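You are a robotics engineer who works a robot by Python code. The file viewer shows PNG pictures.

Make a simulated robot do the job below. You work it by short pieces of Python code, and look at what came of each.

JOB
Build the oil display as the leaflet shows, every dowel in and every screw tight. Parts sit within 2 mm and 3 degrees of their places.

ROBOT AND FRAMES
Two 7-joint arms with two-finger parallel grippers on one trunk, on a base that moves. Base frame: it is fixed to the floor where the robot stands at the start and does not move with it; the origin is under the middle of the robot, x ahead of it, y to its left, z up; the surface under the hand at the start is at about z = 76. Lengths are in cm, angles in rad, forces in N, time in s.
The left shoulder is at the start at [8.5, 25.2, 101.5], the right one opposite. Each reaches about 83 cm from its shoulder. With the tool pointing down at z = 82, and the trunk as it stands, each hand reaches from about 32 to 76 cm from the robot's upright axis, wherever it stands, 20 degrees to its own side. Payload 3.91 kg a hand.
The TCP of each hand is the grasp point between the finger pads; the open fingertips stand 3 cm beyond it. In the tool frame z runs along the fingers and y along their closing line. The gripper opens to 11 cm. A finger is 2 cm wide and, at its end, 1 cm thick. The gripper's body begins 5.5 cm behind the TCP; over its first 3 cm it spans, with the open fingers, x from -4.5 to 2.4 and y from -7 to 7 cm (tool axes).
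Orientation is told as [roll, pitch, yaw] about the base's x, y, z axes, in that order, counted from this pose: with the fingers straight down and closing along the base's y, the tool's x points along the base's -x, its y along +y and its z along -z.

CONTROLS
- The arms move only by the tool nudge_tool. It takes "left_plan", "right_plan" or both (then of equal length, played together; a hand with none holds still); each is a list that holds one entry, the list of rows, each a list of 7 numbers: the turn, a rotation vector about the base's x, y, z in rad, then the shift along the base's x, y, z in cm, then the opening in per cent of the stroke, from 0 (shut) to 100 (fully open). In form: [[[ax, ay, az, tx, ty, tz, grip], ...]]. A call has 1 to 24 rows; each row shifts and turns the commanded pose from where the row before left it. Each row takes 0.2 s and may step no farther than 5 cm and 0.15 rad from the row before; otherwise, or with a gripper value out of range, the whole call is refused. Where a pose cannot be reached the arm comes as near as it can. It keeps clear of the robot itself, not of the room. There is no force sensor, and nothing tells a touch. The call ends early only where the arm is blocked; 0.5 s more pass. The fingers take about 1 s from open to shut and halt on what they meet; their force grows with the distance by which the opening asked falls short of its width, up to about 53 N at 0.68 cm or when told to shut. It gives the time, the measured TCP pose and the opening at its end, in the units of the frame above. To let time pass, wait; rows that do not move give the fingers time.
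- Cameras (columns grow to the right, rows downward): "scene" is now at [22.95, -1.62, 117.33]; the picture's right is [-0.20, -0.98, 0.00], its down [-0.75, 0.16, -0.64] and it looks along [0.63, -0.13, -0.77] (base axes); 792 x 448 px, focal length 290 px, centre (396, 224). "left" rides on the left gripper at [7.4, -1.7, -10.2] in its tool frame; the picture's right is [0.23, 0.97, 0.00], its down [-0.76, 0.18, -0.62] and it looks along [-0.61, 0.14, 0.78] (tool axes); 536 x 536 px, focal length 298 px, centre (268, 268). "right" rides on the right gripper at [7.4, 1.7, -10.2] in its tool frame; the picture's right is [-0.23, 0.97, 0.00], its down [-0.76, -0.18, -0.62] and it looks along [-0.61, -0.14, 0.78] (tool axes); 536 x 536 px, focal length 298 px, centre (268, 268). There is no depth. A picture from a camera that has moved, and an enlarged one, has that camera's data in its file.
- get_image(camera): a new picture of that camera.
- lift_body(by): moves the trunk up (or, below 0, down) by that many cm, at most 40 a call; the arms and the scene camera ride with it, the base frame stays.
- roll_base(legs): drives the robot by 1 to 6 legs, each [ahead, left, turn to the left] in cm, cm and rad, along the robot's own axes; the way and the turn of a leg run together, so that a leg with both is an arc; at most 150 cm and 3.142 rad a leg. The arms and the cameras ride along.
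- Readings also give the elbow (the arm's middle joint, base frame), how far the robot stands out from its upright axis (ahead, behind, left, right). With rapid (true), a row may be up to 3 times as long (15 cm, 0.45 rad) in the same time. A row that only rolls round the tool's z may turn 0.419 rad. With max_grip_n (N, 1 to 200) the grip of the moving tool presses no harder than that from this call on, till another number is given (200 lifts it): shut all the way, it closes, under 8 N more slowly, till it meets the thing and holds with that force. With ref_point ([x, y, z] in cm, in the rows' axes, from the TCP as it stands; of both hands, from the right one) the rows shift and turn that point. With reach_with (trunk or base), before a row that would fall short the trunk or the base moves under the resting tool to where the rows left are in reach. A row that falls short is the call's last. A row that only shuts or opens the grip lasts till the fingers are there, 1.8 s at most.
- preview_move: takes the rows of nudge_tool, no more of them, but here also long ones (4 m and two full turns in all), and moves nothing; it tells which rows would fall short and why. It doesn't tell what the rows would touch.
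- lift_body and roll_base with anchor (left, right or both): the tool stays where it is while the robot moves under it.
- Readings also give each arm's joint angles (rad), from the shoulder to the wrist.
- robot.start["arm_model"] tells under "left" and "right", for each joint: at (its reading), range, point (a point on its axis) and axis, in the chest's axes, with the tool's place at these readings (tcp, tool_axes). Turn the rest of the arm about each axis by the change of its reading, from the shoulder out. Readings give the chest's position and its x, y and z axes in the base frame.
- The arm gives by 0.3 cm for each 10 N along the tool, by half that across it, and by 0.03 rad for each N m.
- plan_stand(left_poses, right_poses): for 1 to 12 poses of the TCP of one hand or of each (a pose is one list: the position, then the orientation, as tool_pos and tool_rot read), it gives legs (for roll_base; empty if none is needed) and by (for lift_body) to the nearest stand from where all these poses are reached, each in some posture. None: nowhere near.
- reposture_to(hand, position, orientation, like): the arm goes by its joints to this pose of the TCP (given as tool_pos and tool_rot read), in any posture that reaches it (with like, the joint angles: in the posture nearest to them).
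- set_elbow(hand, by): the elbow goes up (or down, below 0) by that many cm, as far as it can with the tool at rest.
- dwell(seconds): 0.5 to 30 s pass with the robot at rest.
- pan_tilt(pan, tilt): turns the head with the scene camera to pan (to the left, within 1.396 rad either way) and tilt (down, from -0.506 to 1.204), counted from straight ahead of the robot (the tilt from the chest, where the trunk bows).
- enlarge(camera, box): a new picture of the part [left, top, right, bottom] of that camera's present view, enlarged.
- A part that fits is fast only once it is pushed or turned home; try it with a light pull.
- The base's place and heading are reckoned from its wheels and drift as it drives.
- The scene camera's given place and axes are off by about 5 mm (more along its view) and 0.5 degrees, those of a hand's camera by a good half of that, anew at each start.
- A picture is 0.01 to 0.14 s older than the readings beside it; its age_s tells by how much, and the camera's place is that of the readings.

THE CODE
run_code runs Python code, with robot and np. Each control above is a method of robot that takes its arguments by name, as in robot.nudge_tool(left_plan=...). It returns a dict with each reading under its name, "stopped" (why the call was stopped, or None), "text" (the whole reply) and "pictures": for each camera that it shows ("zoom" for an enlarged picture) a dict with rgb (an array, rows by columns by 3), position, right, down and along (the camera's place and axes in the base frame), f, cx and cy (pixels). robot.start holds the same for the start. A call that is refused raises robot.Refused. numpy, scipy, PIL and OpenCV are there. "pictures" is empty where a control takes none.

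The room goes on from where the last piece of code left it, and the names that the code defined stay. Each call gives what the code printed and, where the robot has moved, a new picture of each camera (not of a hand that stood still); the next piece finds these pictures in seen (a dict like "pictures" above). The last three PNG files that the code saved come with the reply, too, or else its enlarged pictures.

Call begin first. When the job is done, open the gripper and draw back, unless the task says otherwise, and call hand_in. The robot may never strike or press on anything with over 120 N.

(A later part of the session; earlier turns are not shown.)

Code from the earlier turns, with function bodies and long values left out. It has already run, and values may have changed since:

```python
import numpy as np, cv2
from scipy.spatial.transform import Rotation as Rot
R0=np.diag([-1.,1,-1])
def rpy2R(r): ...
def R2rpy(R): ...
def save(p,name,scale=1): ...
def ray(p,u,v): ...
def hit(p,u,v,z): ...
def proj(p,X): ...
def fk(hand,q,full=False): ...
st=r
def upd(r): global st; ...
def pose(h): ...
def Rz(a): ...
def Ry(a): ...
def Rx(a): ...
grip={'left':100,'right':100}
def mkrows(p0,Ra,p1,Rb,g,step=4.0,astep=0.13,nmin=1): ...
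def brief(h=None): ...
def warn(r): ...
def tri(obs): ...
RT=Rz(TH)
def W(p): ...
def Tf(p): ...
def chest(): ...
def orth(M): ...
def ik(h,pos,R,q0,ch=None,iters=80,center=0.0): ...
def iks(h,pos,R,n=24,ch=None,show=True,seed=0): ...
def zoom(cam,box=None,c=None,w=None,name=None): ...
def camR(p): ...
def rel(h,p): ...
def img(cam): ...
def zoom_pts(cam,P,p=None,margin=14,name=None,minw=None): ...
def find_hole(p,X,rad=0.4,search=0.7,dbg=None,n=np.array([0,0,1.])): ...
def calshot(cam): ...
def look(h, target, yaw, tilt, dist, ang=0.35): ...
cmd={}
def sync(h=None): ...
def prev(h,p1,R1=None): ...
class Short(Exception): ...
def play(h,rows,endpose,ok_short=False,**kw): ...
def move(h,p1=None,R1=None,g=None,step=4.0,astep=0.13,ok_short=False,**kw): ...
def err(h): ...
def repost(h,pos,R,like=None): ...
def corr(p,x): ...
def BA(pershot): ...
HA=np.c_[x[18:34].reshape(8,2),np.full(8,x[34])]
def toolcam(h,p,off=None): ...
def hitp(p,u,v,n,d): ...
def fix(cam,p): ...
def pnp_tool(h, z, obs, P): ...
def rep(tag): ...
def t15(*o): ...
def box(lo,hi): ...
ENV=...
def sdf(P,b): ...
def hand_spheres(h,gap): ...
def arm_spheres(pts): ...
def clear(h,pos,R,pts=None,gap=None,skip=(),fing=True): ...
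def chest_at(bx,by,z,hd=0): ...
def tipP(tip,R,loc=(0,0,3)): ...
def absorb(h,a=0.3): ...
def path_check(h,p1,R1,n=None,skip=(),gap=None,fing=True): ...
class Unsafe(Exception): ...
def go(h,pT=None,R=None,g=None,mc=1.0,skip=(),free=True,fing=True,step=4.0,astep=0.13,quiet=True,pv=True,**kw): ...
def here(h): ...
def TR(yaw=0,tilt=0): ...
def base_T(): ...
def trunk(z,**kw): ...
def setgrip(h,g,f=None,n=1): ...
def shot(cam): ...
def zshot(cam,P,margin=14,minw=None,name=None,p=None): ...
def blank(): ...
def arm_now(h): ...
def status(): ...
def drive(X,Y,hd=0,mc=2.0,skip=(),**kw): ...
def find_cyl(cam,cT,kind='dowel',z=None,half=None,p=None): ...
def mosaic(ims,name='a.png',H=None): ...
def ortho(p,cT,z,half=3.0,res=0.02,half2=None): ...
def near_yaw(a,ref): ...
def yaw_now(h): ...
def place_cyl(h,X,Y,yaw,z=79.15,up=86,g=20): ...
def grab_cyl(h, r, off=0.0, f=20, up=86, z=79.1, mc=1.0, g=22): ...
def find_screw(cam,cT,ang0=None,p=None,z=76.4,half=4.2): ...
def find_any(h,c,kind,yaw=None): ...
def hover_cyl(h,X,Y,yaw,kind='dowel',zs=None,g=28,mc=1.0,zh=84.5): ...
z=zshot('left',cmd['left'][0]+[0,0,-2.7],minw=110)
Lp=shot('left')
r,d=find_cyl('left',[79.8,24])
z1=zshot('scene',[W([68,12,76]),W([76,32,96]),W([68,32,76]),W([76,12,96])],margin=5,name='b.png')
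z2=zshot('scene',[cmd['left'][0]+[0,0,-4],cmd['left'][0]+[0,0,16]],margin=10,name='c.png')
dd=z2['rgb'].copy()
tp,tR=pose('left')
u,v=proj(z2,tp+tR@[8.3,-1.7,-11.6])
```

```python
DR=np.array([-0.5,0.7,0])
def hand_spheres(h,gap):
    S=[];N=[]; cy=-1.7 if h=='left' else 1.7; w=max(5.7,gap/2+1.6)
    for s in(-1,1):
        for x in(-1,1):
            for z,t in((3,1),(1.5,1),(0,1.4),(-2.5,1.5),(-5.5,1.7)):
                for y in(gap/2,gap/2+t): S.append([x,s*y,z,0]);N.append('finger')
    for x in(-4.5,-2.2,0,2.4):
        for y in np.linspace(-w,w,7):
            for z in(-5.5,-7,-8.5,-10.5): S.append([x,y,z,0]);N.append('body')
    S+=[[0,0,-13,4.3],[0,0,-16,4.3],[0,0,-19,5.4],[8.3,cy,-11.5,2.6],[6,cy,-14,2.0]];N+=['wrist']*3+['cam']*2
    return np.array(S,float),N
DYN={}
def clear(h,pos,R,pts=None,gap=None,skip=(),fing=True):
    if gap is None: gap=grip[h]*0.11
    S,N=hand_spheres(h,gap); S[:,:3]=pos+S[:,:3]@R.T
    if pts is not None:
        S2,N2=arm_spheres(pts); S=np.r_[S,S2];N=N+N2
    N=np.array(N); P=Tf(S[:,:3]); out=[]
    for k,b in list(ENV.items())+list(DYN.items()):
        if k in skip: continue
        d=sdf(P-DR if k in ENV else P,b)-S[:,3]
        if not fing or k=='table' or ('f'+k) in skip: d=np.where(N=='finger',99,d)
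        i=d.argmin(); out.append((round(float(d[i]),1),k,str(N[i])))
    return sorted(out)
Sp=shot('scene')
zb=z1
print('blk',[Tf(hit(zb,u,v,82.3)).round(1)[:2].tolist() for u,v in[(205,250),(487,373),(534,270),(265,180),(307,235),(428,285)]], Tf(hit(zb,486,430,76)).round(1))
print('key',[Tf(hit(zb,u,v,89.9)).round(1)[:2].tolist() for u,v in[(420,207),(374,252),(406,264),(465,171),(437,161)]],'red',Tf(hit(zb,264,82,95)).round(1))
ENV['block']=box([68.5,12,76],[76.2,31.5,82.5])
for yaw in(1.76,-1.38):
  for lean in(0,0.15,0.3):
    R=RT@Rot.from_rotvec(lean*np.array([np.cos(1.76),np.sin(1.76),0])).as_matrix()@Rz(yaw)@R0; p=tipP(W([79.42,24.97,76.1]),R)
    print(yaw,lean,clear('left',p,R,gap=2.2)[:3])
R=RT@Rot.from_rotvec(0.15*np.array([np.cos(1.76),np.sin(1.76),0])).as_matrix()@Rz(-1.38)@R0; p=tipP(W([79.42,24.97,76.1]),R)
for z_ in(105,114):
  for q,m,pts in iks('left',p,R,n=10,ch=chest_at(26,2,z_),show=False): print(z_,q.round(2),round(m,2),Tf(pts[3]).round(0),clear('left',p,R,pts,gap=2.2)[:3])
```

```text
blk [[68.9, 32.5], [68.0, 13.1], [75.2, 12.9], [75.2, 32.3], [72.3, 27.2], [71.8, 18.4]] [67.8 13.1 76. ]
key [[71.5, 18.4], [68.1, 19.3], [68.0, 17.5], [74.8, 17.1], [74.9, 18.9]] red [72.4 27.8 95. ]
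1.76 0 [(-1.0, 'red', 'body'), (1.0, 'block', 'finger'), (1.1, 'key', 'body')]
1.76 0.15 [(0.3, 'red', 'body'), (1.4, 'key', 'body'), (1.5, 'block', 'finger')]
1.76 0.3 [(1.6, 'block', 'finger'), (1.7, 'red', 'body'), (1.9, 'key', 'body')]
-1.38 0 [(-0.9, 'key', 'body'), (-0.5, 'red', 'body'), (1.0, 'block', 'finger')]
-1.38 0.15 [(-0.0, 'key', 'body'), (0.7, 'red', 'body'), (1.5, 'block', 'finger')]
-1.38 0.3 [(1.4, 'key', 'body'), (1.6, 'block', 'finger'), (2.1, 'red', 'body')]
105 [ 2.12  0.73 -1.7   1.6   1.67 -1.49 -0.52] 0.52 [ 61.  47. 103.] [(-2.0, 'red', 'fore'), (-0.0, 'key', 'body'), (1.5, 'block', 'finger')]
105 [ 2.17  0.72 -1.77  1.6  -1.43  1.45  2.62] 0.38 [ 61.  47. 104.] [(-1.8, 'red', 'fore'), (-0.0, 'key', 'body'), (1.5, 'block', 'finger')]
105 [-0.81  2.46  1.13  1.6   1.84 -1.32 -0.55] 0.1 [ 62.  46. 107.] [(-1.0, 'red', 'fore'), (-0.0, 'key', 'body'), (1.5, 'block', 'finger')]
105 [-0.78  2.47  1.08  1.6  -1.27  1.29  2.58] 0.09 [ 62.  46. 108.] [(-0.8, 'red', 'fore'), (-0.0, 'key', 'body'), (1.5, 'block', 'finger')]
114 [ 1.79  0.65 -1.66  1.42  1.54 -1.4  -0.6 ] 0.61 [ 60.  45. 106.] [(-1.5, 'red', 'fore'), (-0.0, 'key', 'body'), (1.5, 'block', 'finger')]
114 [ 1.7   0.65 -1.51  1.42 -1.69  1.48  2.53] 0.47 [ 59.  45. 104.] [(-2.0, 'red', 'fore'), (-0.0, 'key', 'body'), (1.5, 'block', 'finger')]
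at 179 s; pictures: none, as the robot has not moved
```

```python
ENV['block']=box([68.4,12.2,76],[75.9,31.8,82.4]); ENV['red']=box([71.2,25.4,82],[74.6,28.8,95.2]); ENV['key']=box([68.2,16.4,82],[75.6,18.8,90.1])
axd=np.array([np.cos(1.76),np.sin(1.76),0])
def RD(lean,tilt,yaw): return RT@Rot.from_rotvec(lean*axd).as_matrix()@Rz(yaw)@Ry(tilt)@R0
for yaw,sg in((1.76,1),(-1.38,-1)):
 for lean in(0.15,0.3):
  for tilt in(0.3,0.45):
    R=RD(lean,sg*tilt,yaw); p=tipP(W([79.42,24.97,76.1]),R,(-sg,0,3))
    q,e,m,pts=ik('left',p,R,st['left_joint angles'])
    print(yaw,lean,tilt,q.round(2),round(e,2),round(m,2),Tf(pts[3]).round(0),Tf(pts[5]).round(0),clear('left',p,R,pts,gap=2.2)[:3])
```

```text
1.76 0.15 0.3 [ 2.11  0.86 -1.73  1.64  1.83 -1.22  2.49] 0.0 0.51 [ 58.  50. 103.] [82. 31. 97.] [(0.2, 'red', 'body'), (1.3, 'block', 'body'), (4.0, 'key', 'body')]
1.76 0.15 0.45 [ 2.06  0.93 -1.7   1.65  1.92 -1.12  2.39] 0.0 0.61 [ 56.  52. 102.] [81. 34. 96.] [(-0.1, 'red', 'body'), (0.3, 'block', 'body'), (5.3, 'key', 'body')]
1.76 0.3 0.3 [ 2.09  0.79 -1.73  1.48  1.98 -1.34  2.41] 0.0 0.59 [ 60.  49. 103.] [85. 32. 96.] [(1.1, 'red', 'body'), (2.0, 'block', 'finger'), (4.6, 'key', 'body')]
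1.76 0.3 0.45 [ 2.05  0.86 -1.7   1.5   2.06 -1.25  2.34] 0.0 0.66 [ 58.  51. 102.] [84. 35. 95.] [(1.1, 'red', 'body'), (1.2, 'block', 'body'), (4.3, 'table', 'body')]
-1.38 0.15 0.3 [ 1.98  0.86 -1.55  1.64  1.75 -1.31 -0.62] 0.0 0.7 [ 58.  51. 101.] [81. 31. 97.] [(0.1, 'red', 'fore'), (1.8, 'block', 'finger'), (2.1, 'key', 'body')]
-1.38 0.15 0.45 [ 1.93  0.93 -1.51  1.65  1.84 -1.21 -0.72] 0.0 0.8 [ 56.  52. 100.] [81. 34. 96.] [(-0.1, 'red', 'body'), (1.3, 'block', 'body'), (3.5, 'key', 'body')]
-1.38 0.3 0.3 [ 1.96  0.8  -1.52  1.48  1.87 -1.43 -0.69] 0.0 0.58 [ 59.  49. 100.] [85. 32. 96.] [(0.9, 'red', 'fore'), (2.1, 'block', 'finger'), (3.3, 'key', 'body')]
-1.38 0.3 0.45 [ 1.91  0.86 -1.48  1.5   1.95 -1.34 -0.76] 0.0 0.67 [57. 51. 99.] [84. 35. 95.] [(1.1, 'red', 'body'), (2.1, 'block', 'finger'), (4.3, 'key', 'body')]
at 179 s; pictures: none, as the robot has not moved
```

```python
drive(28,5)
print(prev('left',W([93.9,43,86]),TR(1.516)),prev('left',W([93.9,43,79.3]),TR(1.516)))
print(path_check('left',W([92,43,96]),TR(1.516)))
go('left',[90,42,98],TR(1.516),g=100); go('left',[93.9,42.5,88]); status()
Lp=shot('left'); im,G=ortho(Lp,[93.9,43.9],77.6,half=8,res=0.04,half2=15); save(im,'a.png')
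```

```text
base [28.42   4.908  0.   ]
every row is in reach every row is in reach
((7.9, 'wall', 'body', np.float64(0.91)), np.float64(0.0), np.float64(0.31), array([ 2.39,  0.73, -1.68,  1.07,  1.7 , -1.7 ,  1.85]))
left [94.   42.53 88.04] rpy [0.01 0.01 1.51] gap 10.98 q [2.258, 0.682, -1.691, 0.986, 1.674, -1.574, 1.813] elb [ 64.  49. 107.] [(4.4, 'wall', 'body'), (14.1, 'red', 'fore')]
right [ 60.93 -27.37  96.49] rpy [-0. -0. -0.] gap 4.44 q [1.745, 1.281, -0.653, 2.431, 1.904, -1.991, 1.169] elb [ 47. -52. 102.] [(7.7, 'strut', 'finger'), (12.3, 'leaf', 'finger')]
at 185 s; pictures: scene, right, left, a.png
```

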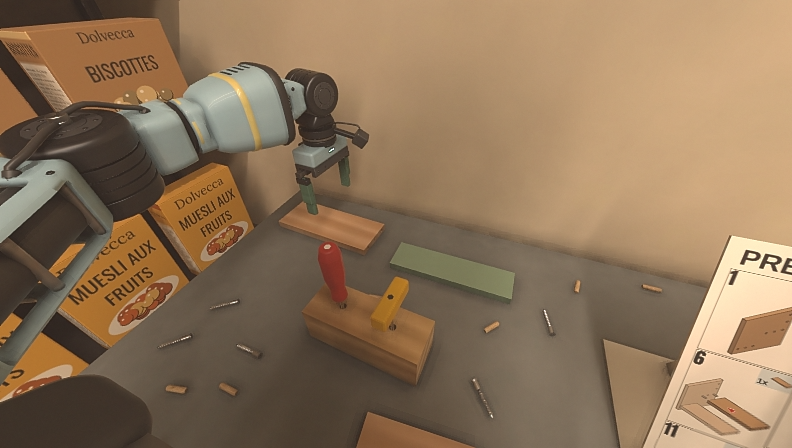

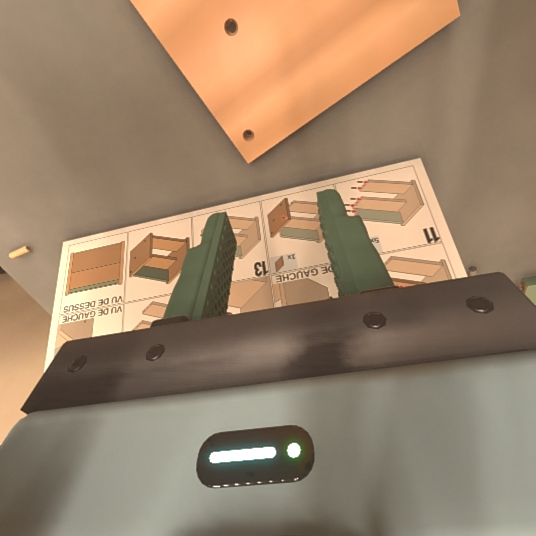

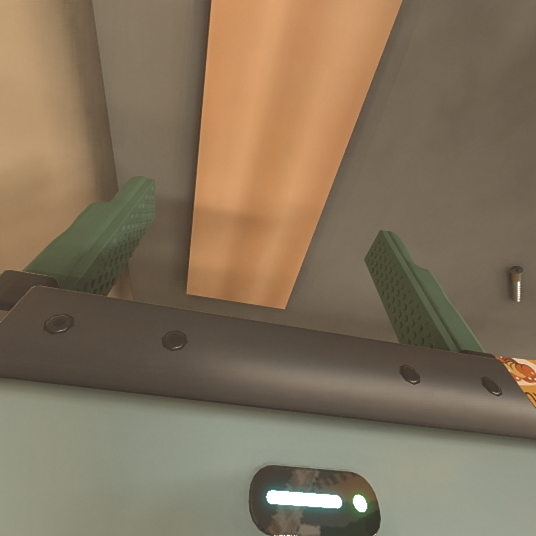

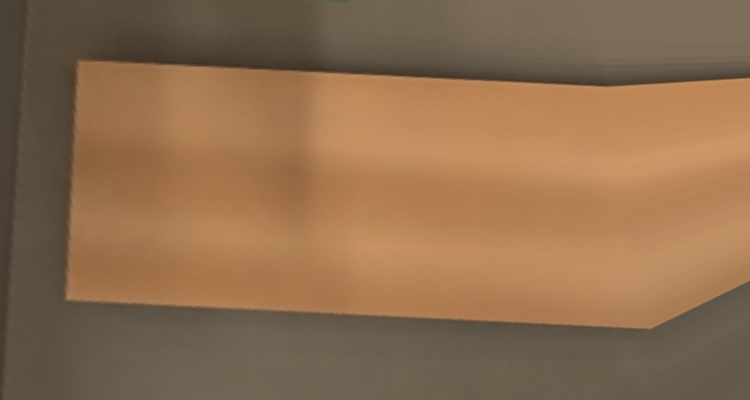

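```python
go('left',[94.12,43.9,82],TR(1.522)); go('left',[94.12,43.9,79.3],step=1.5); print(err('left'))
print(setgrip('left',0,f=35),err('left'))
go('left',[94.0,43.9,84],step=1.5,free=False); print(st['left_finger_gap'],err('left'))
```

```text
(array([-0.03,  0.05,  0.03]), array([-0.001,  0.001,  0.001]))
9.59 (array([-0.02,  0.04,  0.03]), array([-0.001,  0.001,  0.001]))
9.59 (array([ 0.08, -0.14,  0.08]), array([-0.001,  0.002,  0.001]))
at 188 s; pictures: scene, left
```

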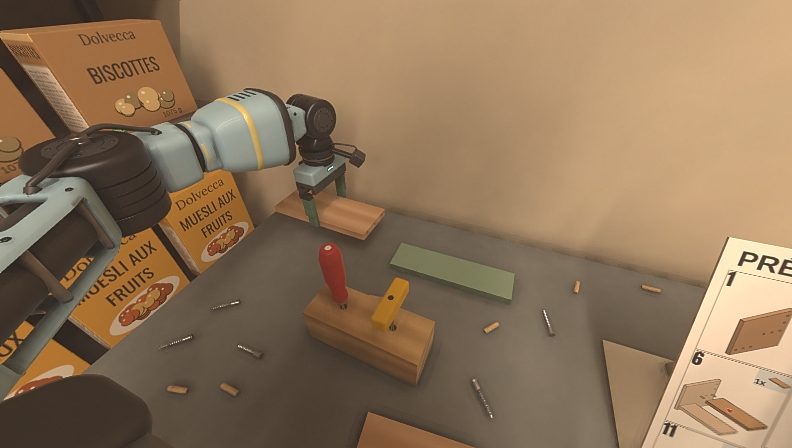

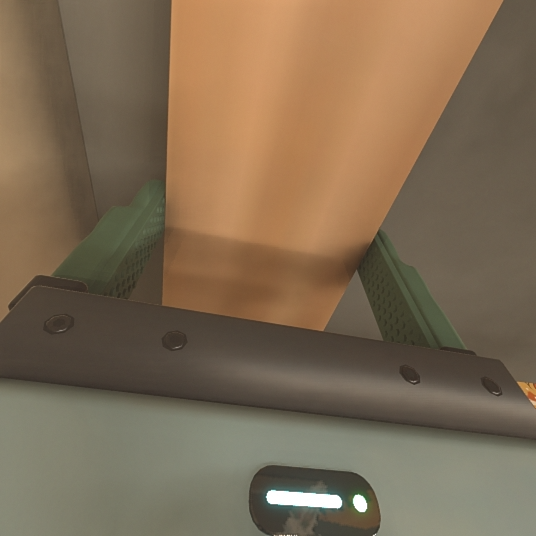

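```python
HELD={'left':None,'right':None}
_hs=hand_spheres
def boxpts(lo,hi,d=2.5):
    ax=[np.linspace(a,b,max(2,int((b-a)/d)+2)) for a,b in zip(lo,hi)]
    return np.stack(np.meshgrid(*ax,indexing='ij'),-1).reshape(-1,3)
def hand_spheres(h,gap):
    S,N=_hs(h,gap)
    if HELD[h] is not None:
        S=np.r_[S,np.c_[HELD[h],np.zeros(len(HELD[h]))]]; N=N+['held']*len(HELD[h])
    return S,N
HELD['left']=boxpts([-12,-4.8,1.7],[12,4.8,3.3])
go('left',[90,44,100]); go('left',[82,40,102],TR(0.8)); 
drive(11,0)
go('left',[54,26,102],TR(0)); go('left',[54,26,86]); status()
upd(robot.pan_tilt(pan=0.45,tilt=0.85))
```

```text
base [11.26  -0.007  0.001]
left [54.02 26.16 86.11] rpy [ 0.   -0.    0.01] gap 9.59 q [2.264, 1.051, -1.67, 2.185, 1.611, -1.536, 1.138] elb [ 38.  53. 106.] [(1.9, 'block', 'held'), (2.5, 'key', 'held')]
right [ 43.88 -32.21  96.51] rpy [ 0. -0. -0.] gap 4.44 q [1.747, 1.281, -0.651, 2.429, 1.908, -1.995, 1.171] elb [ 30. -57. 102.] [(15.9, 'B', 'finger'), (19.0, 'table', 'elbow')]
at 197 s; pictures: scene, right, left
```

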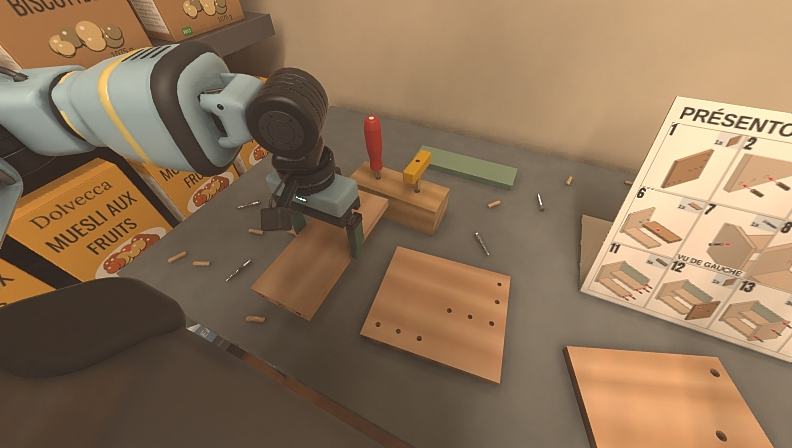

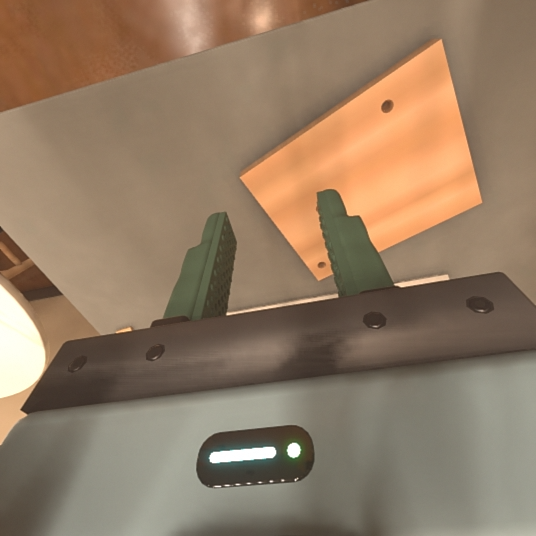

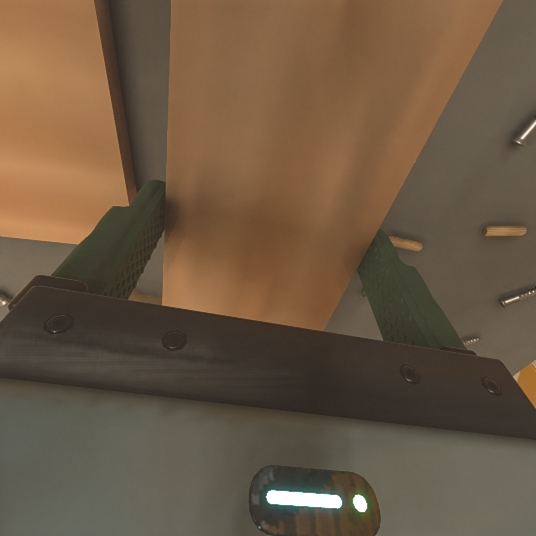

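```python
HA0=Tf(HA).copy()
def register(cam='scene'):
    global DR
    P=(HA0+DR)@RT.T; z=zshot(cam,P,margin=20); D=[]
    for i,X in enumerate(P):
        f=find_hole(z,X,search=1.3)
        if f is not None: D.append(Tf(hit(z,*f[0],77.62))-HA0[i])
    DR=np.median(D,0); DR[2]=0; print('DR',DR.round(2),len(D),np.std(D,0).round(2))
register()
X,Y=53.8+DR[0],25.3+DR[1]
go('left',[X,Y,80.3],skip=('table',),free=False); go('left',[X,Y,79.25],skip=('table',),step=0.5,free=False); print(err('left'))
setgrip('left',100); HELD['left']=None; go('left',[X,Y,90])
ENV['stack']=box([41.8,20.5,76],[65.8,30.1,77.6])
go('left',[X,Y,104]); blank()
```

```text
DR [-0.03  0.38  0.  ] 8 [0.02 0.02 0.  ]
(array([ 0.07, -0.13,  0.04]), array([0.002, 0.001, 0.005]))
at 202 s; pictures: scene, left, a.png
```

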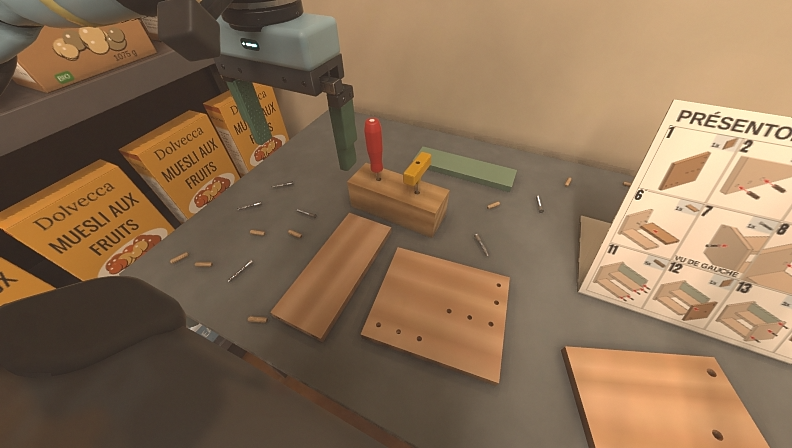

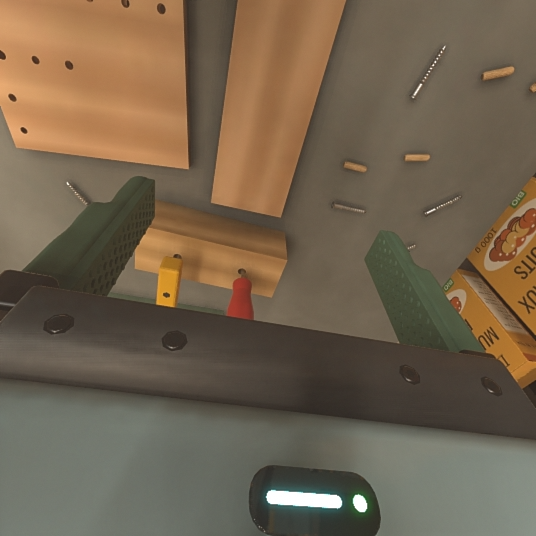

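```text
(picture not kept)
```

```python
go('right',[38,-30,100],TR(0))
drive(26,-20)
upd(robot.pan_tilt(pan=0.25,tilt=0.8)); register()
for y in(13.4,10):
  for yaw,t in((1.57,0),(1.57,-0.15),(-1.57,0),(-1.57,0.25)):
    R=TR(yaw,t); p=tipP(W([90.9,y,76.3]),R); q,e,m,pts=ik('left',p,R,st['left_joint angles'])
    print(y,yaw,t,q.round(2),round(e,2),round(m,2),Tf(pts[3]).round(0),Tf(pts[5]).round(0),clear('left',p,R,pts,gap=9)[:3])
status(); blank()
```

```text
Traceback (most recent call last):
  File "code55", line 2, in <module>
    go('right',[38,-30,100],TR(0))
    ~~^^^^^^^^^^^^^^^^^^^^^^^^^^^^
  File "code36", line 23, in go
    if 'every' not in t: raise Unsafe(t)
                         ^^^^^^^^^^^^^^^
Unsafe: right hand would fall short: row 1 (row 1: joint 4, 6 at its end (1 is at the shoulder); short by 2.9 cm and 0.0 rad; the last pose is in reach with the trunk moved by -5.0 cm; with reach_with the robot looks for a place from which the rows are in reach)
at 202 s; pictures: scene
```

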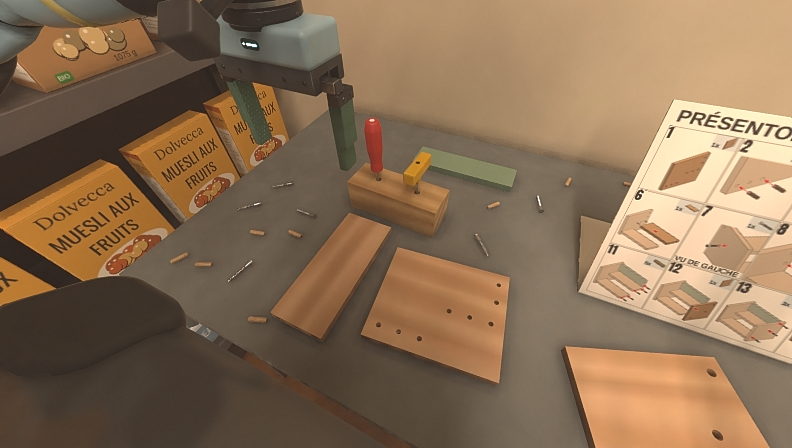

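```python
drive(26,-20)
upd(robot.pan_tilt(pan=0.25,tilt=0.8)); register()
for y in(13.4,10):
  for yaw,t in((1.57,0),(1.57,-0.15),(-1.57,0),(-1.57,0.25)):
    R=TR(yaw,t); p=tipP(W([90.9,y,76.3]),R); q,e,m,pts=ik('left',p,R,st['left_joint angles'])
    print(y,yaw,t,q.round(2),round(e,2),round(m,2),Tf(pts[3]).round(0),Tf(pts[5]).round(0),clear('left',p,R,pts,gap=9)[:3])
status(); blank()
```

```text
base [ 26.377 -19.2    -0.005]
DR [0.06 0.29 0.  ] 5 [0.01 0.02 0.  ]
13.4 1.57 0 [ 2.11  0.67 -1.71  1.12  1.61 -1.41  2.02] 0.0 0.6 [ 62.  24. 103.] [91. 13. 98.] [(1.9, 'red', 'fore'), (3.8, 'key', 'fore'), (8.8, 'table', 'body')]
13.4 1.57 -0.15 [ 2.12  0.62 -1.74  1.15  1.5  -1.47  2.11] 0.0 0.54 [ 63.  23. 103.] [91. 10. 98.] [(3.0, 'red', 'fore'), (4.0, 'key', 'fore'), (8.3, 'table', 'body')]
13.4 -1.57 0 [ 2.05  0.68 -1.6   1.12  1.54 -1.46 -1.12] 0.0 0.55 [ 62.  24. 102.] [91. 13. 98.] [(1.2, 'red', 'fore'), (3.4, 'key', 'fore'), (8.8, 'table', 'body')]
13.4 -1.57 0.25 [ 2.09  0.59 -1.7   1.15  1.39 -1.54 -0.98] 0.0 0.47 [ 64.  22. 103.] [91.  8. 98.] [(3.5, 'red', 'fore'), (4.0, 'key', 'fore'), (7.4, 'table', 'body')]
10 1.57 0 [ 2.11  0.62 -1.71  1.15  1.61 -1.41  2.1 ] 0.0 0.6 [ 63.  23. 103.] [91. 10. 98.] [(3.0, 'red', 'fore'), (4.1, 'key', 'fore'), (8.8, 'table', 'body')]
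10 1.57 -0.15 [ 2.12  0.57 -1.75  1.16  1.5  -1.47  2.18] 0.0 0.53 [ 64.  21. 103.] [91.  7. 98.] [(4.4, 'red', 'elbow'), (4.8, 'key', 'fore'), (8.3, 'table', 'body')]
10 -1.57 0 [ 2.05  0.63 -1.6   1.15  1.54 -1.46 -1.04] 0.0 0.55 [ 63.  23. 102.] [91. 10. 98.] [(2.2, 'red', 'fore'), (3.6, 'key', 'fore'), (8.8, 'table', 'body')]
10 -1.57 0.25 [ 2.1   0.53 -1.71  1.15  1.39 -1.55 -0.93] 0.0 0.46 [ 65.  20. 103.] [91.  5. 98.] [(4.1, 'red', 'elbow'), (4.7, 'key', 'fore'), (7.4, 'table', 'body')]
left [ 69.06   6.22 103.83] rpy [0. 0. 0.] gap 10.97 q [2.536, 0.963, -1.452, 2.019, 1.972, -1.861, 1.133] elb [ 54.  31. 113.] [(11.5, 'key', 'finger'), (14.2, 'red', 'finger')]
right [ 58.89 -51.78  96.45] rpy [ 0.   -0.   -0.01] gap 4.44 q [1.73, 1.286, -0.658, 2.435, 1.894, -1.983, 1.164] elb [ 45. -76. 102.] [(14.5, 'leaf', 'finger'), (15.2, 'strut', 'body')]
at 206 s; pictures: scene, right, left, a.png
```

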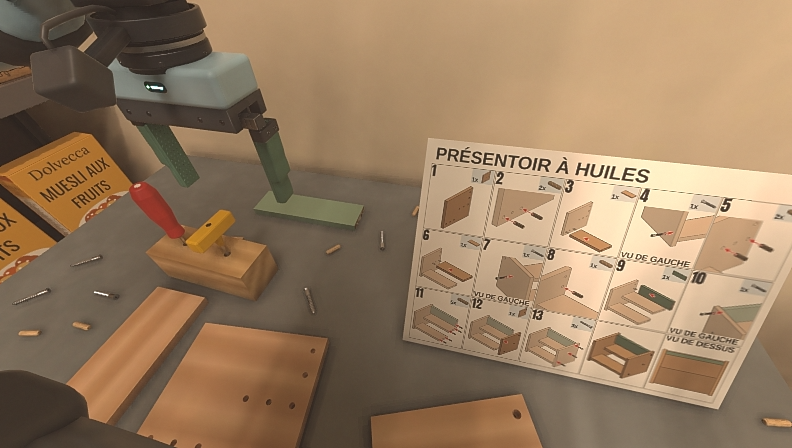

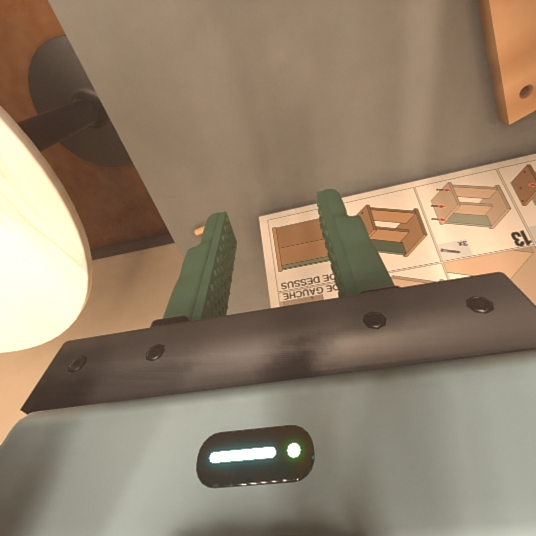

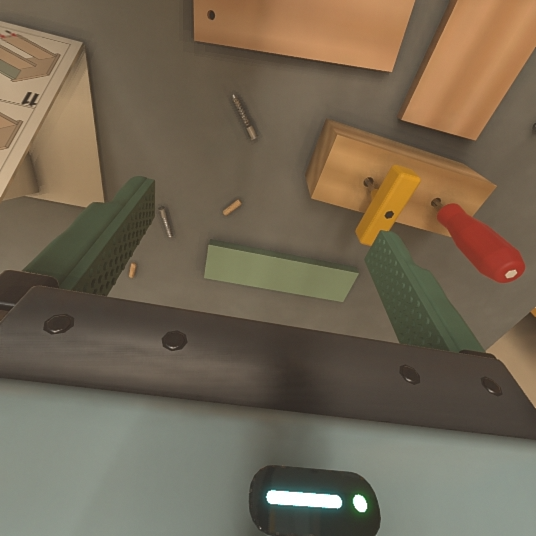

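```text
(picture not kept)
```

```python
Lp=shot('left'); print([Tf(hit(Lp,u,v,77.6)).round(2)[:2].tolist() for u,v in[(208,244),(204,278),(344,302),(359,273)]])
def elbow(h,by):
    r=upd(robot.set_elbow(hand=h,by=float(by))); warn(r); print('elbow',Tf(st[h+'_elbow']).round(1),err(h))
go('left',[86,9,98],TR(1.2),g=80,quiet=False); go('left',[90.9,10.5,92],TR(1.57),quiet=False); status()
elbow('left',4); status()
```

```text
[[87.7, 1.63], [94.43, 1.75], [94.22, 25.8], [87.61, 25.59]]
((7.5, 'key', 'finger', np.float64(0.75)), np.float64(0.0), np.float64(0.29), array([ 2.43,  0.73, -1.64,  1.38,  1.75, -1.72,  1.87]))
((9.0, 'key', 'finger', np.float64(0.33)), np.float64(0.0), np.float64(0.39), array([ 2.31,  0.63, -1.68,  1.14,  1.69, -1.62,  2.08]))
left [91.04 10.46 91.88] rpy [ 0.   -0.    1.57] gap 8.87 q [2.299, 0.625, -1.655, 1.131, 1.681, -1.632, 2.082] elb [ 63.  23. 109.] [(8.9, 'red', 'elbow'), (9.2, 'wall', 'finger')]
right [ 58.91 -51.77  96.45] rpy [-0.   -0.01 -0.01] gap 4.44 q [1.723, 1.288, -0.66, 2.436, 1.887, -1.977, 1.161] elb [ 45. -76. 102.] [(14.5, 'leaf', 'finger'), (15.2, 'strut', 'body')]
elbow [ 62.6  21.5 112.6] (array([ 0.09, -0.01, -0.11]), array([0.002, 0.003, 0.002]))
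left [91.03 10.48 91.85] rpy [ 0.   -0.    1.57] gap 8.87 q [2.452, 0.592, -1.976, 1.133, 1.899, -1.482, 2.049] elb [ 62.  22. 113.] [(9.2, 'wall', 'finger'), (11.0, 'key', 'finger')]
right [ 58.9  -51.77  96.42] rpy [ 0.   -0.   -0.01] gap 4.44 q [1.696, 1.286, -0.646, 2.438, 1.876, -1.977, 1.159] elb [ 45. -76. 103.] [(14.5, 'leaf', 'finger'), (15.2, 'strut', 'body')]
at 210 s; pictures: scene, left
```

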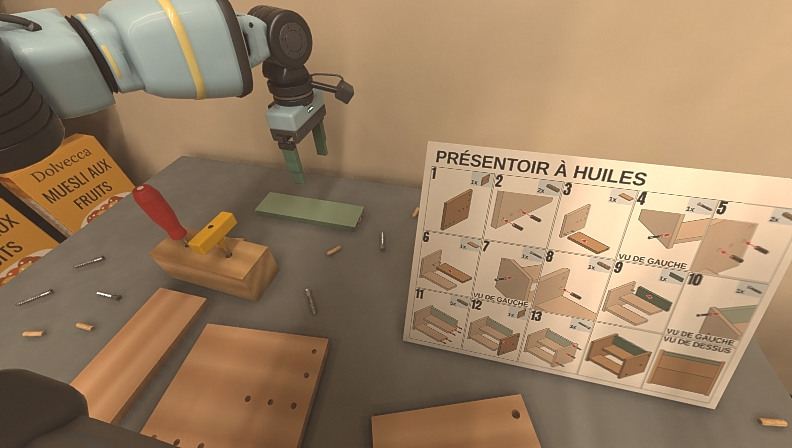

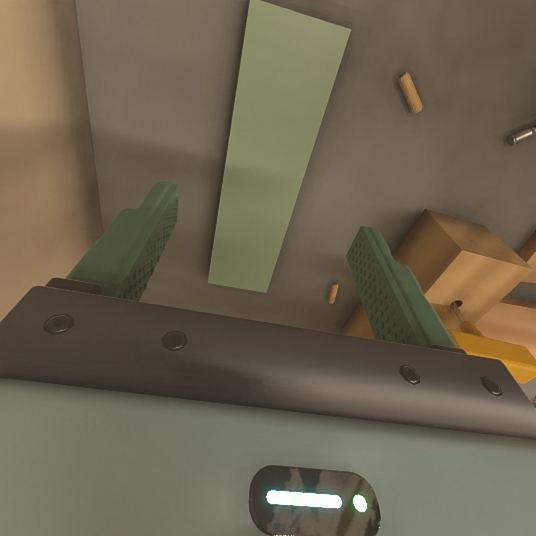

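```python
Lp=shot('left'); C=np.array([Tf(hit(Lp,u,v,77.6)) for u,v in[(351,30),(250,-1),(209,284),(267,292)]]); print(C.round(2))
cx=C[:,0].mean(); a=np.arctan2(*((C[2]+C[3]-C[0]-C[1])[[1,0]])); print(cx,a)
go('left',[cx,12,85],TR(a),quiet=False); status()
go('left',[cx,12,79.3],step=2,quiet=False); print(setgrip('left',0,f=35))
HELD['left']=boxpts([-13.7,-3.3,1.7],[10.3,3.3,3.3])
go('left',[cx,12,84],step=2,skip=('table',)); go('left',[cx-2,10,100]); go('left',[72,3,100],TR(0.3)); print(st['left_finger_gap']); 
drive(12,-20); status()
```

```text
[[87.61  1.94 77.6 ]
 [94.25  2.02 77.6 ]
 [93.99 26.   77.6 ]
 [87.49 25.7  77.6 ]]
90.83538572043048 1.5790613350678848
((7.9, 'red', 'fore', np.float64(1.0)), np.float64(0.0), np.float64(0.56), array([ 2.35,  0.62, -2.01,  1.15,  1.85, -1.36,  2.04]))
left [90.83 11.82 85.03] rpy [0.   0.   1.58] gap 8.87 q [2.353, 0.634, -1.977, 1.162, 1.841, -1.377, 2.051] elb [ 62.  23. 109.] [(7.5, 'red', 'fore'), (9.1, 'key', 'body')]
right [ 58.89 -51.76  96.47] rpy [-0.   -0.01 -0.01] gap 4.44 q [1.709, 1.276, -0.627, 2.433, 1.895, -1.997, 1.169] elb [ 45. -76. 102.] [(14.5, 'leaf', 'finger'), (15.2, 'strut', 'body')]
((4.5, 'red', 'fore', np.float64(1.0)), np.float64(0.0), np.float64(0.57), array([ 2.26,  0.62, -2.  ,  1.14,  1.81, -1.28,  2.05]))
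6.55
6.55
base [ 11.646 -20.112   0.002]
left [ 57.18   2.49 100.11] rpy [-0.    0.    0.31] gap 6.55 q [2.691, 0.86, -1.763, 1.969, 1.976, -1.641, 1.395] elb [ 40.  28. 116.] [(9.6, 'key', 'held'), (14.6, 'block', 'held')]
right [ 44.35 -52.41  96.46] rpy [-0. -0. -0.] gap 4.44 q [1.738, 1.274, -0.637, 2.429, 1.911, -2.002, 1.175] elb [ 31. -77. 102.] [(19.9, 'table', 'elbow'), (20.2, 'B', 'finger')]
at 220 s; pictures: scene, right, left
```

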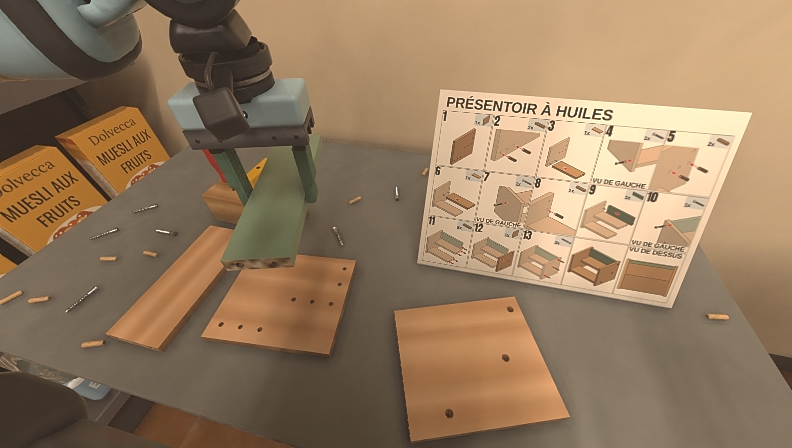

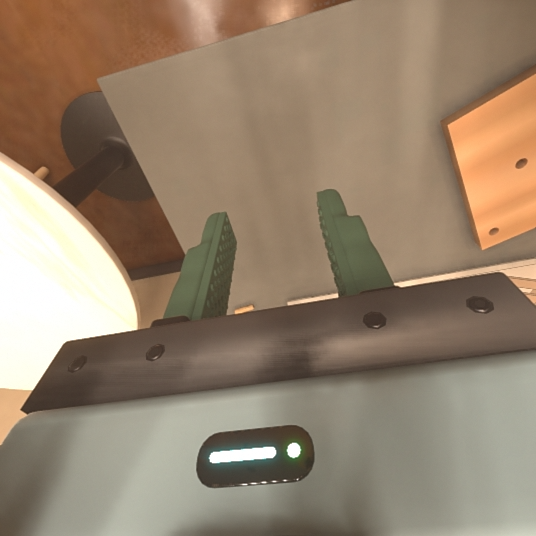

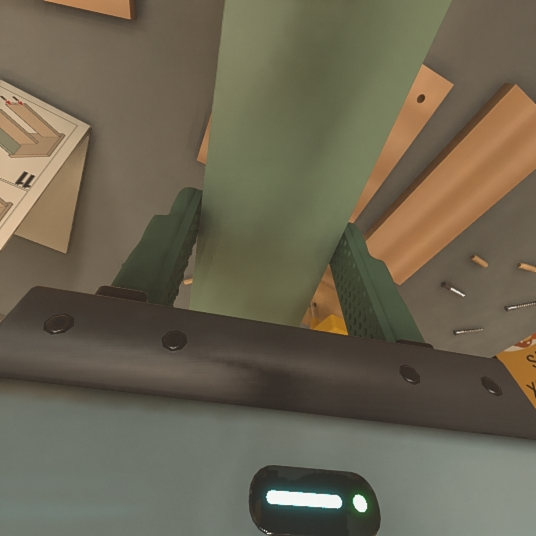

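```python
tp,tR=pose('left'); z=zshot('scene',[tp+tR@[10.3,y,2.5] for y in(-3.5,3.5)],margin=12,name='a.png'); ZR=z
tc=dict(z); tc['position']=tR.T@(z['position']-tp)
for k in('right','down','along'): tc[k]=tR.T@z[k]
ZRt=tc
go('left',[49.7,-24,92],TR(0)); go('left',[49.7,-24,82.2],free=False); go('left',[49.7,-24,80.85],skip=('B','table'),step=0.5,free=False); print(err('left'))
setgrip('left',80); HELD['left']=None; go('left',[49.7,-24,92],skip=('B',)); ENV['rail']=box([39.4,-27.6,76],[63.4,-21,79.2])
go('left',[55,0,100],g=28)
```

```text
(array([-0.08,  0.12,  0.2 ]), array([ 0.002, -0.001,  0.001]))
at 229 s; pictures: scene, left, a.png
```

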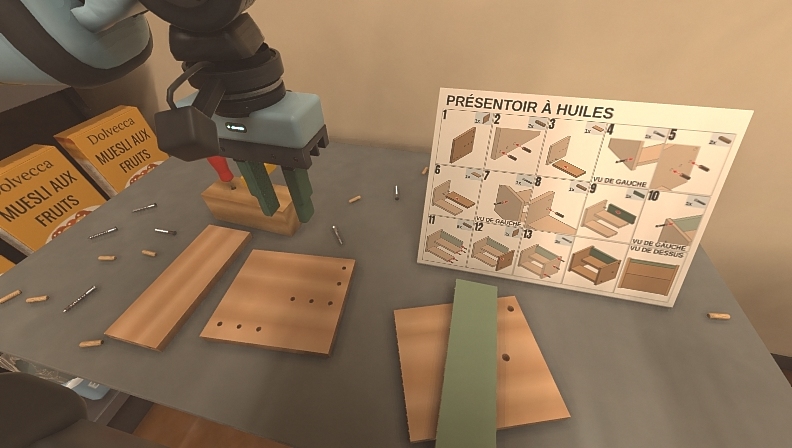

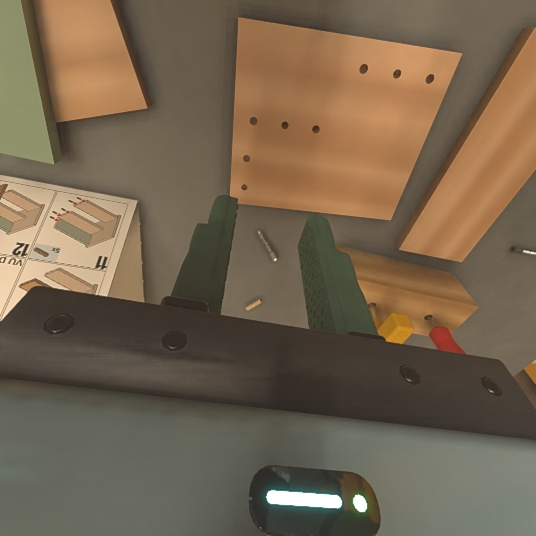

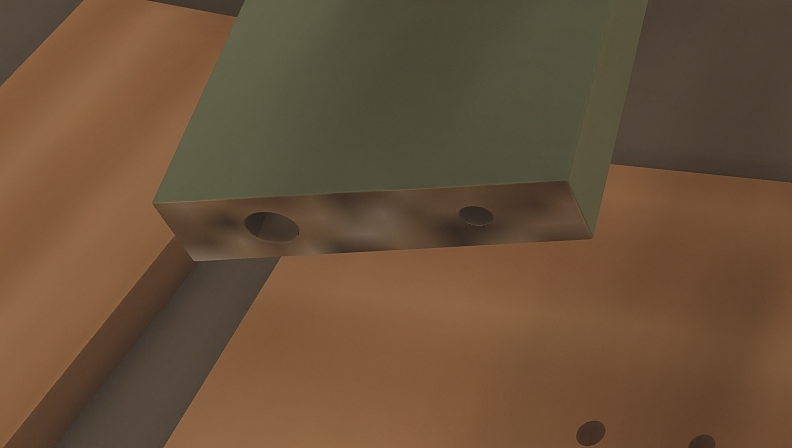

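```python
register()
go('left',[66,2,96],TR(0.35))
r,d=hover_cyl('left',69.8+DR[0],3.5+DR[1],0.35,'screw',zs=94)
grab_cyl('left',r,off=0.2,up=86); go('left',[62,3,101])
drive(13,0); go('left',[62,38,101],TR(-0.8)); register()
place_cyl('left',71.5+DR[0],43+DR[1],-1.57,up=88); go('left',[62,38,101],TR(-0.3))
mosaic([d]); upd(robot.pan_tilt(pan=0.45,tilt=0.8))
```

```text
DR [0.07 0.35 0.  ] 8 [0.02 0.02 0.  ]
{'c': array([69.98,  3.81, 76.4 ]), 'ang': np.float64(3.83), 'score': np.float64(0.32), 'yaw': np.float64(0.69)}
gap 0.55 0.57
base [13.031  0.379  0.   ]
DR [0.13 0.3  0.  ] 8 [0.02 0.02 0.  ]
at 255 s; pictures: scene, right, left, a.png
```

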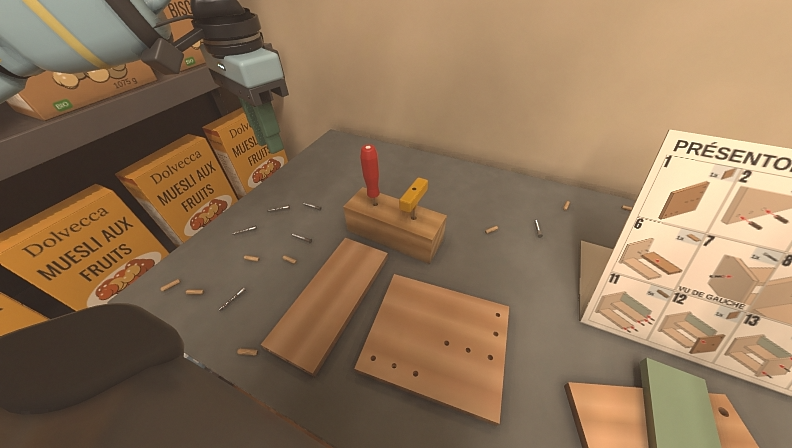

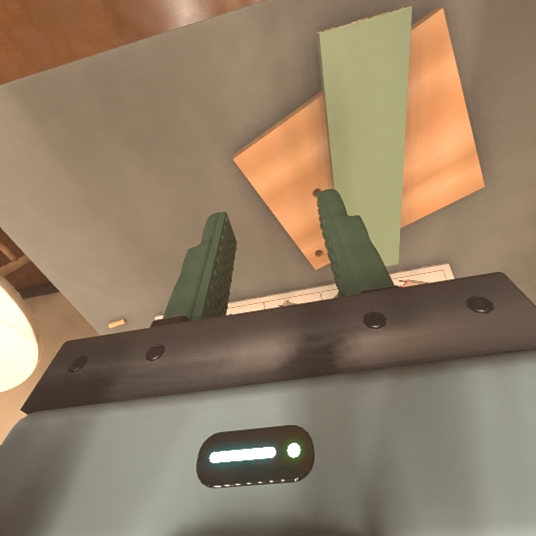

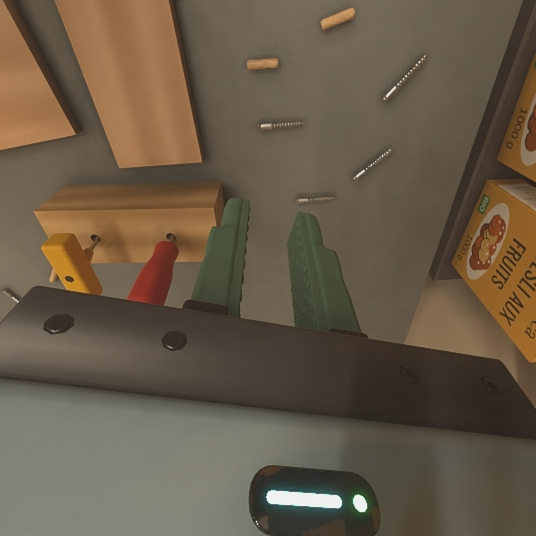

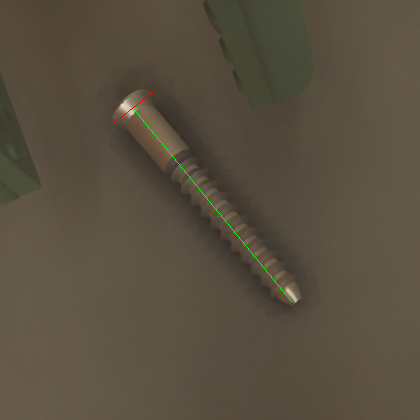

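```python
def swivel(h,pos,R,q0,ch=None,n=14,d=0.12):
    q,e,m,pts=ik(h,pos,R,q0,ch); out=[(q,e,m,pts)]
    for sg in(1,-1):
        qq=q.copy(); last=None
        for i in range(n):
            p,Rc,pt,axs=fk(h,qq,True); J=np.r_[np.cross(axs,p-pt).T/30,axs.T]; nv=np.linalg.svd(J)[2][-1]
            if last is None: nv=nv*sg*np.sign(nv[2])
            elif nv@last<0: nv=-nv
            last=nv; qq,e,m,pts=ik(h,pos,R,qq+nv*d,ch,iters=15)
            if e>0.1 or m<0.02: break
            out.append((qq.copy(),e,m,pts))
    return sorted(out,key=lambda o:o[3][3][2])
for by,z_ in((2,105),(2,114),(6,114)):
  for yaw,t in((0.19-np.pi,-0.2),(0.19-np.pi,-0.3),(0.19,0.45)):
    R=TR(yaw,t); p=tipP(W(np.array([80.4,24.4,76.05])+DR),R,(-np.sign(t),0,3))
    o=swivel('left',p,R,st['left_joint angles'] if yaw>0 else np.r_[st['left_joint angles'][:6],-2.3],chest_at(26,by,z_))
    o=[(clear('left',p,R,pts,gap=4.5)[:2],q.round(2),round(m,2),Tf(pts[3]).round(0)) for q,e,m,pts in o if e<.1]
    print(by,z_,round(yaw,2),t,max(o,key=lambda a:a[0][0][0]+a[0][1][0]*.1+min(a[2],.2)) if o else None)
```

```text
2 105 -2.95 -0.2 ([(1.1, 'red', 'fore'), (2.0, 'block', 'finger')], array([ 2.61,  0.43, -2.54,  1.54,  2.32, -1.04, -2.36]), np.float64(0.03), array([ 63.,  40., 116.]))
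2 105 -2.95 -0.3 ([(1.6, 'red', 'fore'), (2.0, 'block', 'finger')], array([ 2.58,  0.4 , -2.54,  1.43,  2.44, -1.14, -2.46]), np.float64(0.02), array([ 64.,  39., 115.]))
2 105 0.19 0.45 ([(1.9, 'red', 'fore'), (2.1, 'block', 'finger')], array([ 2.48,  0.37, -2.51,  1.25,  2.53, -1.34,  0.59]), np.float64(0.06), array([ 65.,  37., 112.]))
2 114 -2.95 -0.2 ([(1.2, 'red', 'body'), (2.0, 'block', 'finger')], array([ 2.21,  0.43, -2.41,  1.35,  2.16, -1.02, -2.35]), np.float64(0.16), array([ 63.,  39., 116.]))
2 114 -2.95 -0.3 ([(2.0, 'block', 'finger'), (2.0, 'red', 'fore')], array([ 2.2 ,  0.36, -2.48,  1.23,  2.35, -1.1 , -2.49]), np.float64(0.09), array([ 64.,  37., 116.]))
2 114 0.19 0.45 ([(2.1, 'block', 'finger'), (2.1, 'red', 'fore')], array([ 2.1 ,  0.31, -2.42,  1.  ,  2.44, -1.32,  0.53]), np.float64(0.14), array([ 65.,  36., 113.]))
6 114 -2.95 -0.2 ([(1.2, 'red', 'fore'), (2.0, 'block', 'finger')], array([ 2.16,  0.38, -2.32,  1.34,  2.1 , -1.05, -2.26]), np.float64(0.24), array([ 64.,  41., 115.]))
6 114 -2.95 -0.3 ([(2.0, 'block', 'finger'), (2.0, 'red', 'fore')], array([ 2.19,  0.29, -2.46,  1.21,  2.37, -1.09, -2.44]), np.float64(0.11), array([ 65.,  39., 116.]))
6 114 0.19 0.45 ([(2.1, 'block', 'finger'), (2.2, 'red', 'fore')], array([ 2.09,  0.24, -2.41,  0.99,  2.46, -1.31,  0.59]), np.float64(0.16), array([ 65.,  37., 113.]))
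at 255 s; pictures: none, as the robot has not moved
```

```python
go('left',[62,30,102],TR(-1.5),g=42); trunk(113); drive(26,3); register()
R=TR(0.19-np.pi,-0.3); pg=Tf(tipP(W(np.array([80.4,24.4,76.05])+DR),R,(1,0,3))); print(pg)
go('left',[82,25,106],TR(-2.2,-0.1),quiet=False); go('left',pg+[1,0,17],R,quiet=False); status(); blank()
```

```text
chest 112.3
base [26.108  2.577  0.01 ]
DR [0.13 0.39 0.  ] 3 [0.01 0.01 0.  ]
[80.462 24.78  79.212]
((8.8, 'red', 'finger', np.float64(0.8)), np.float64(0.0), np.float64(0.07), array([ 2.1 ,  0.63, -1.21,  1.44,  1.65, -1.93, -1.35]))
((4.1, 'red', 'finger', np.float64(0.83)), np.float64(0.0), np.float64(0.15), array([ 2.02,  0.58, -1.42,  1.32,  1.75, -1.86, -2.18]))
left [81.5  24.88 96.13] rpy [-0.   -0.3  -2.95] gap 4.63 q [2.033, 0.585, -1.459, 1.311, 1.77, -1.84, -2.187] elb [ 62.  44. 112.] [(4.3, 'red', 'finger'), (6.1, 'key', 'finger')]
right [ 58.89 -29.67 103.5 ] rpy [ 0.   -0.01 -0.  ] gap 4.44 q [1.604, 1.257, -0.648, 2.405, 1.845, -1.991, 1.143] elb [ 45. -54. 109.] [(13.3, 'strut', 'finger'), (18.0, 'leaf', 'finger')]
at 264 s; pictures: scene, right, left, a.png
```

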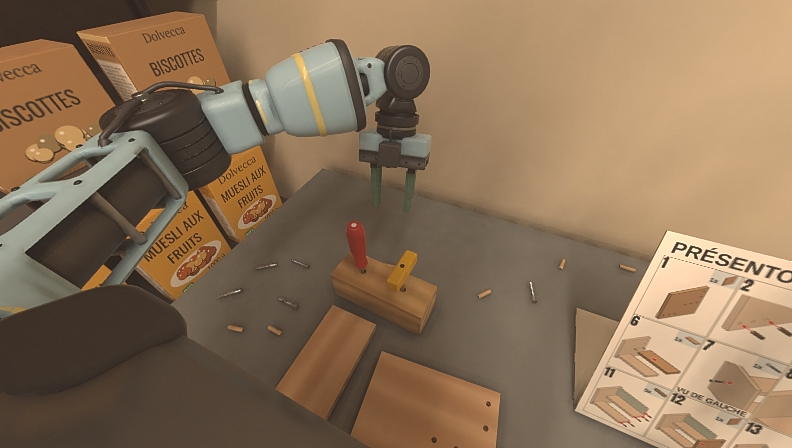

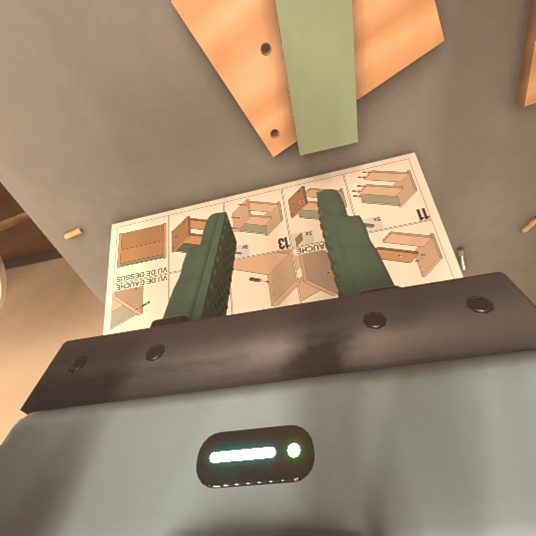

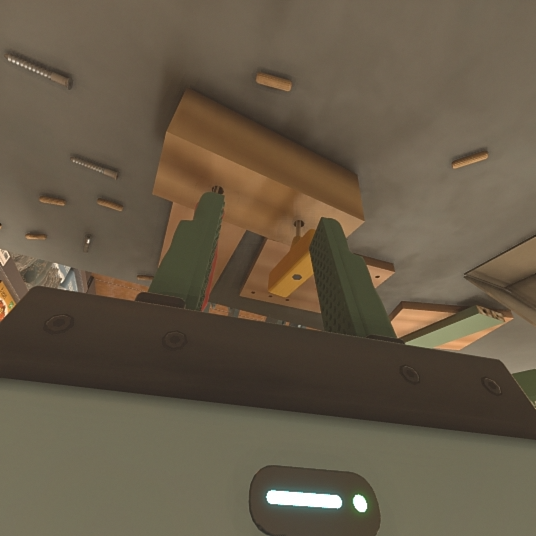

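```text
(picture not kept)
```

```python
elbow('left',7)
go('left',pg+[0.5,0,7],quiet=False); status()
r,d=find_cyl('left',[80,24.7]); print(r); mosaic([d])
elbow('left',3); status()
```

```text
elbow [ 61.7  43.  119. ] (array([ 0.  ,  0.11, -0.04]), array([0.001, 0.002, 0.003]))
((2.6, 'red', 'body', np.float64(1.0)), np.float64(0.0), np.float64(0.54), array([ 2.18,  0.53, -2.03,  1.31,  2.02, -1.42, -2.3 ]))
left [80.85 24.65 86.35] rpy [-0.   -0.3  -2.95] gap 4.63 q [2.192, 0.55, -2.007, 1.335, 2.009, -1.428, -2.279] elb [ 63.  43. 114.] [(2.5, 'red', 'body'), (2.8, 'block', 'finger')]
right [ 58.88 -29.67 103.51] rpy [ 0.   -0.01 -0.  ] gap 4.44 q [1.63, 1.25, -0.637, 2.4, 1.866, -2.009, 1.154] elb [ 45. -54. 109.] [(13.3, 'strut', 'finger'), (18.0, 'leaf', 'finger')]
{'c': array([79.499, 25.294, 76.4  ]), 'ang': 1.7690080747329122, 'L': np.float64(3.06), 'w': np.float64(0.92)}
elbow [ 62.9  41.6 116.4] (array([-0.07, -0.07,  0.06]), array([0.001, 0.001, 0.   ]))
left [80.86 24.67 86.31] rpy [-0.   -0.3  -2.95] gap 4.63 q [2.313, 0.497, -2.208, 1.342, 2.162, -1.33, -2.337] elb [ 63.  42. 117.] [(2.5, 'red', 'body'), (2.7, 'block', 'finger')]
right [ 58.89 -29.69 103.49] rpy [ 0.   -0.01 -0.  ] gap 4.44 q [1.655, 1.25, -0.648, 2.396, 1.878, -2.012, 1.159] elb [ 45. -53. 108.] [(13.3, 'strut', 'finger'), (18.0, 'leaf', 'finger')]
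at 267 s; pictures: scene, left, a.png
```

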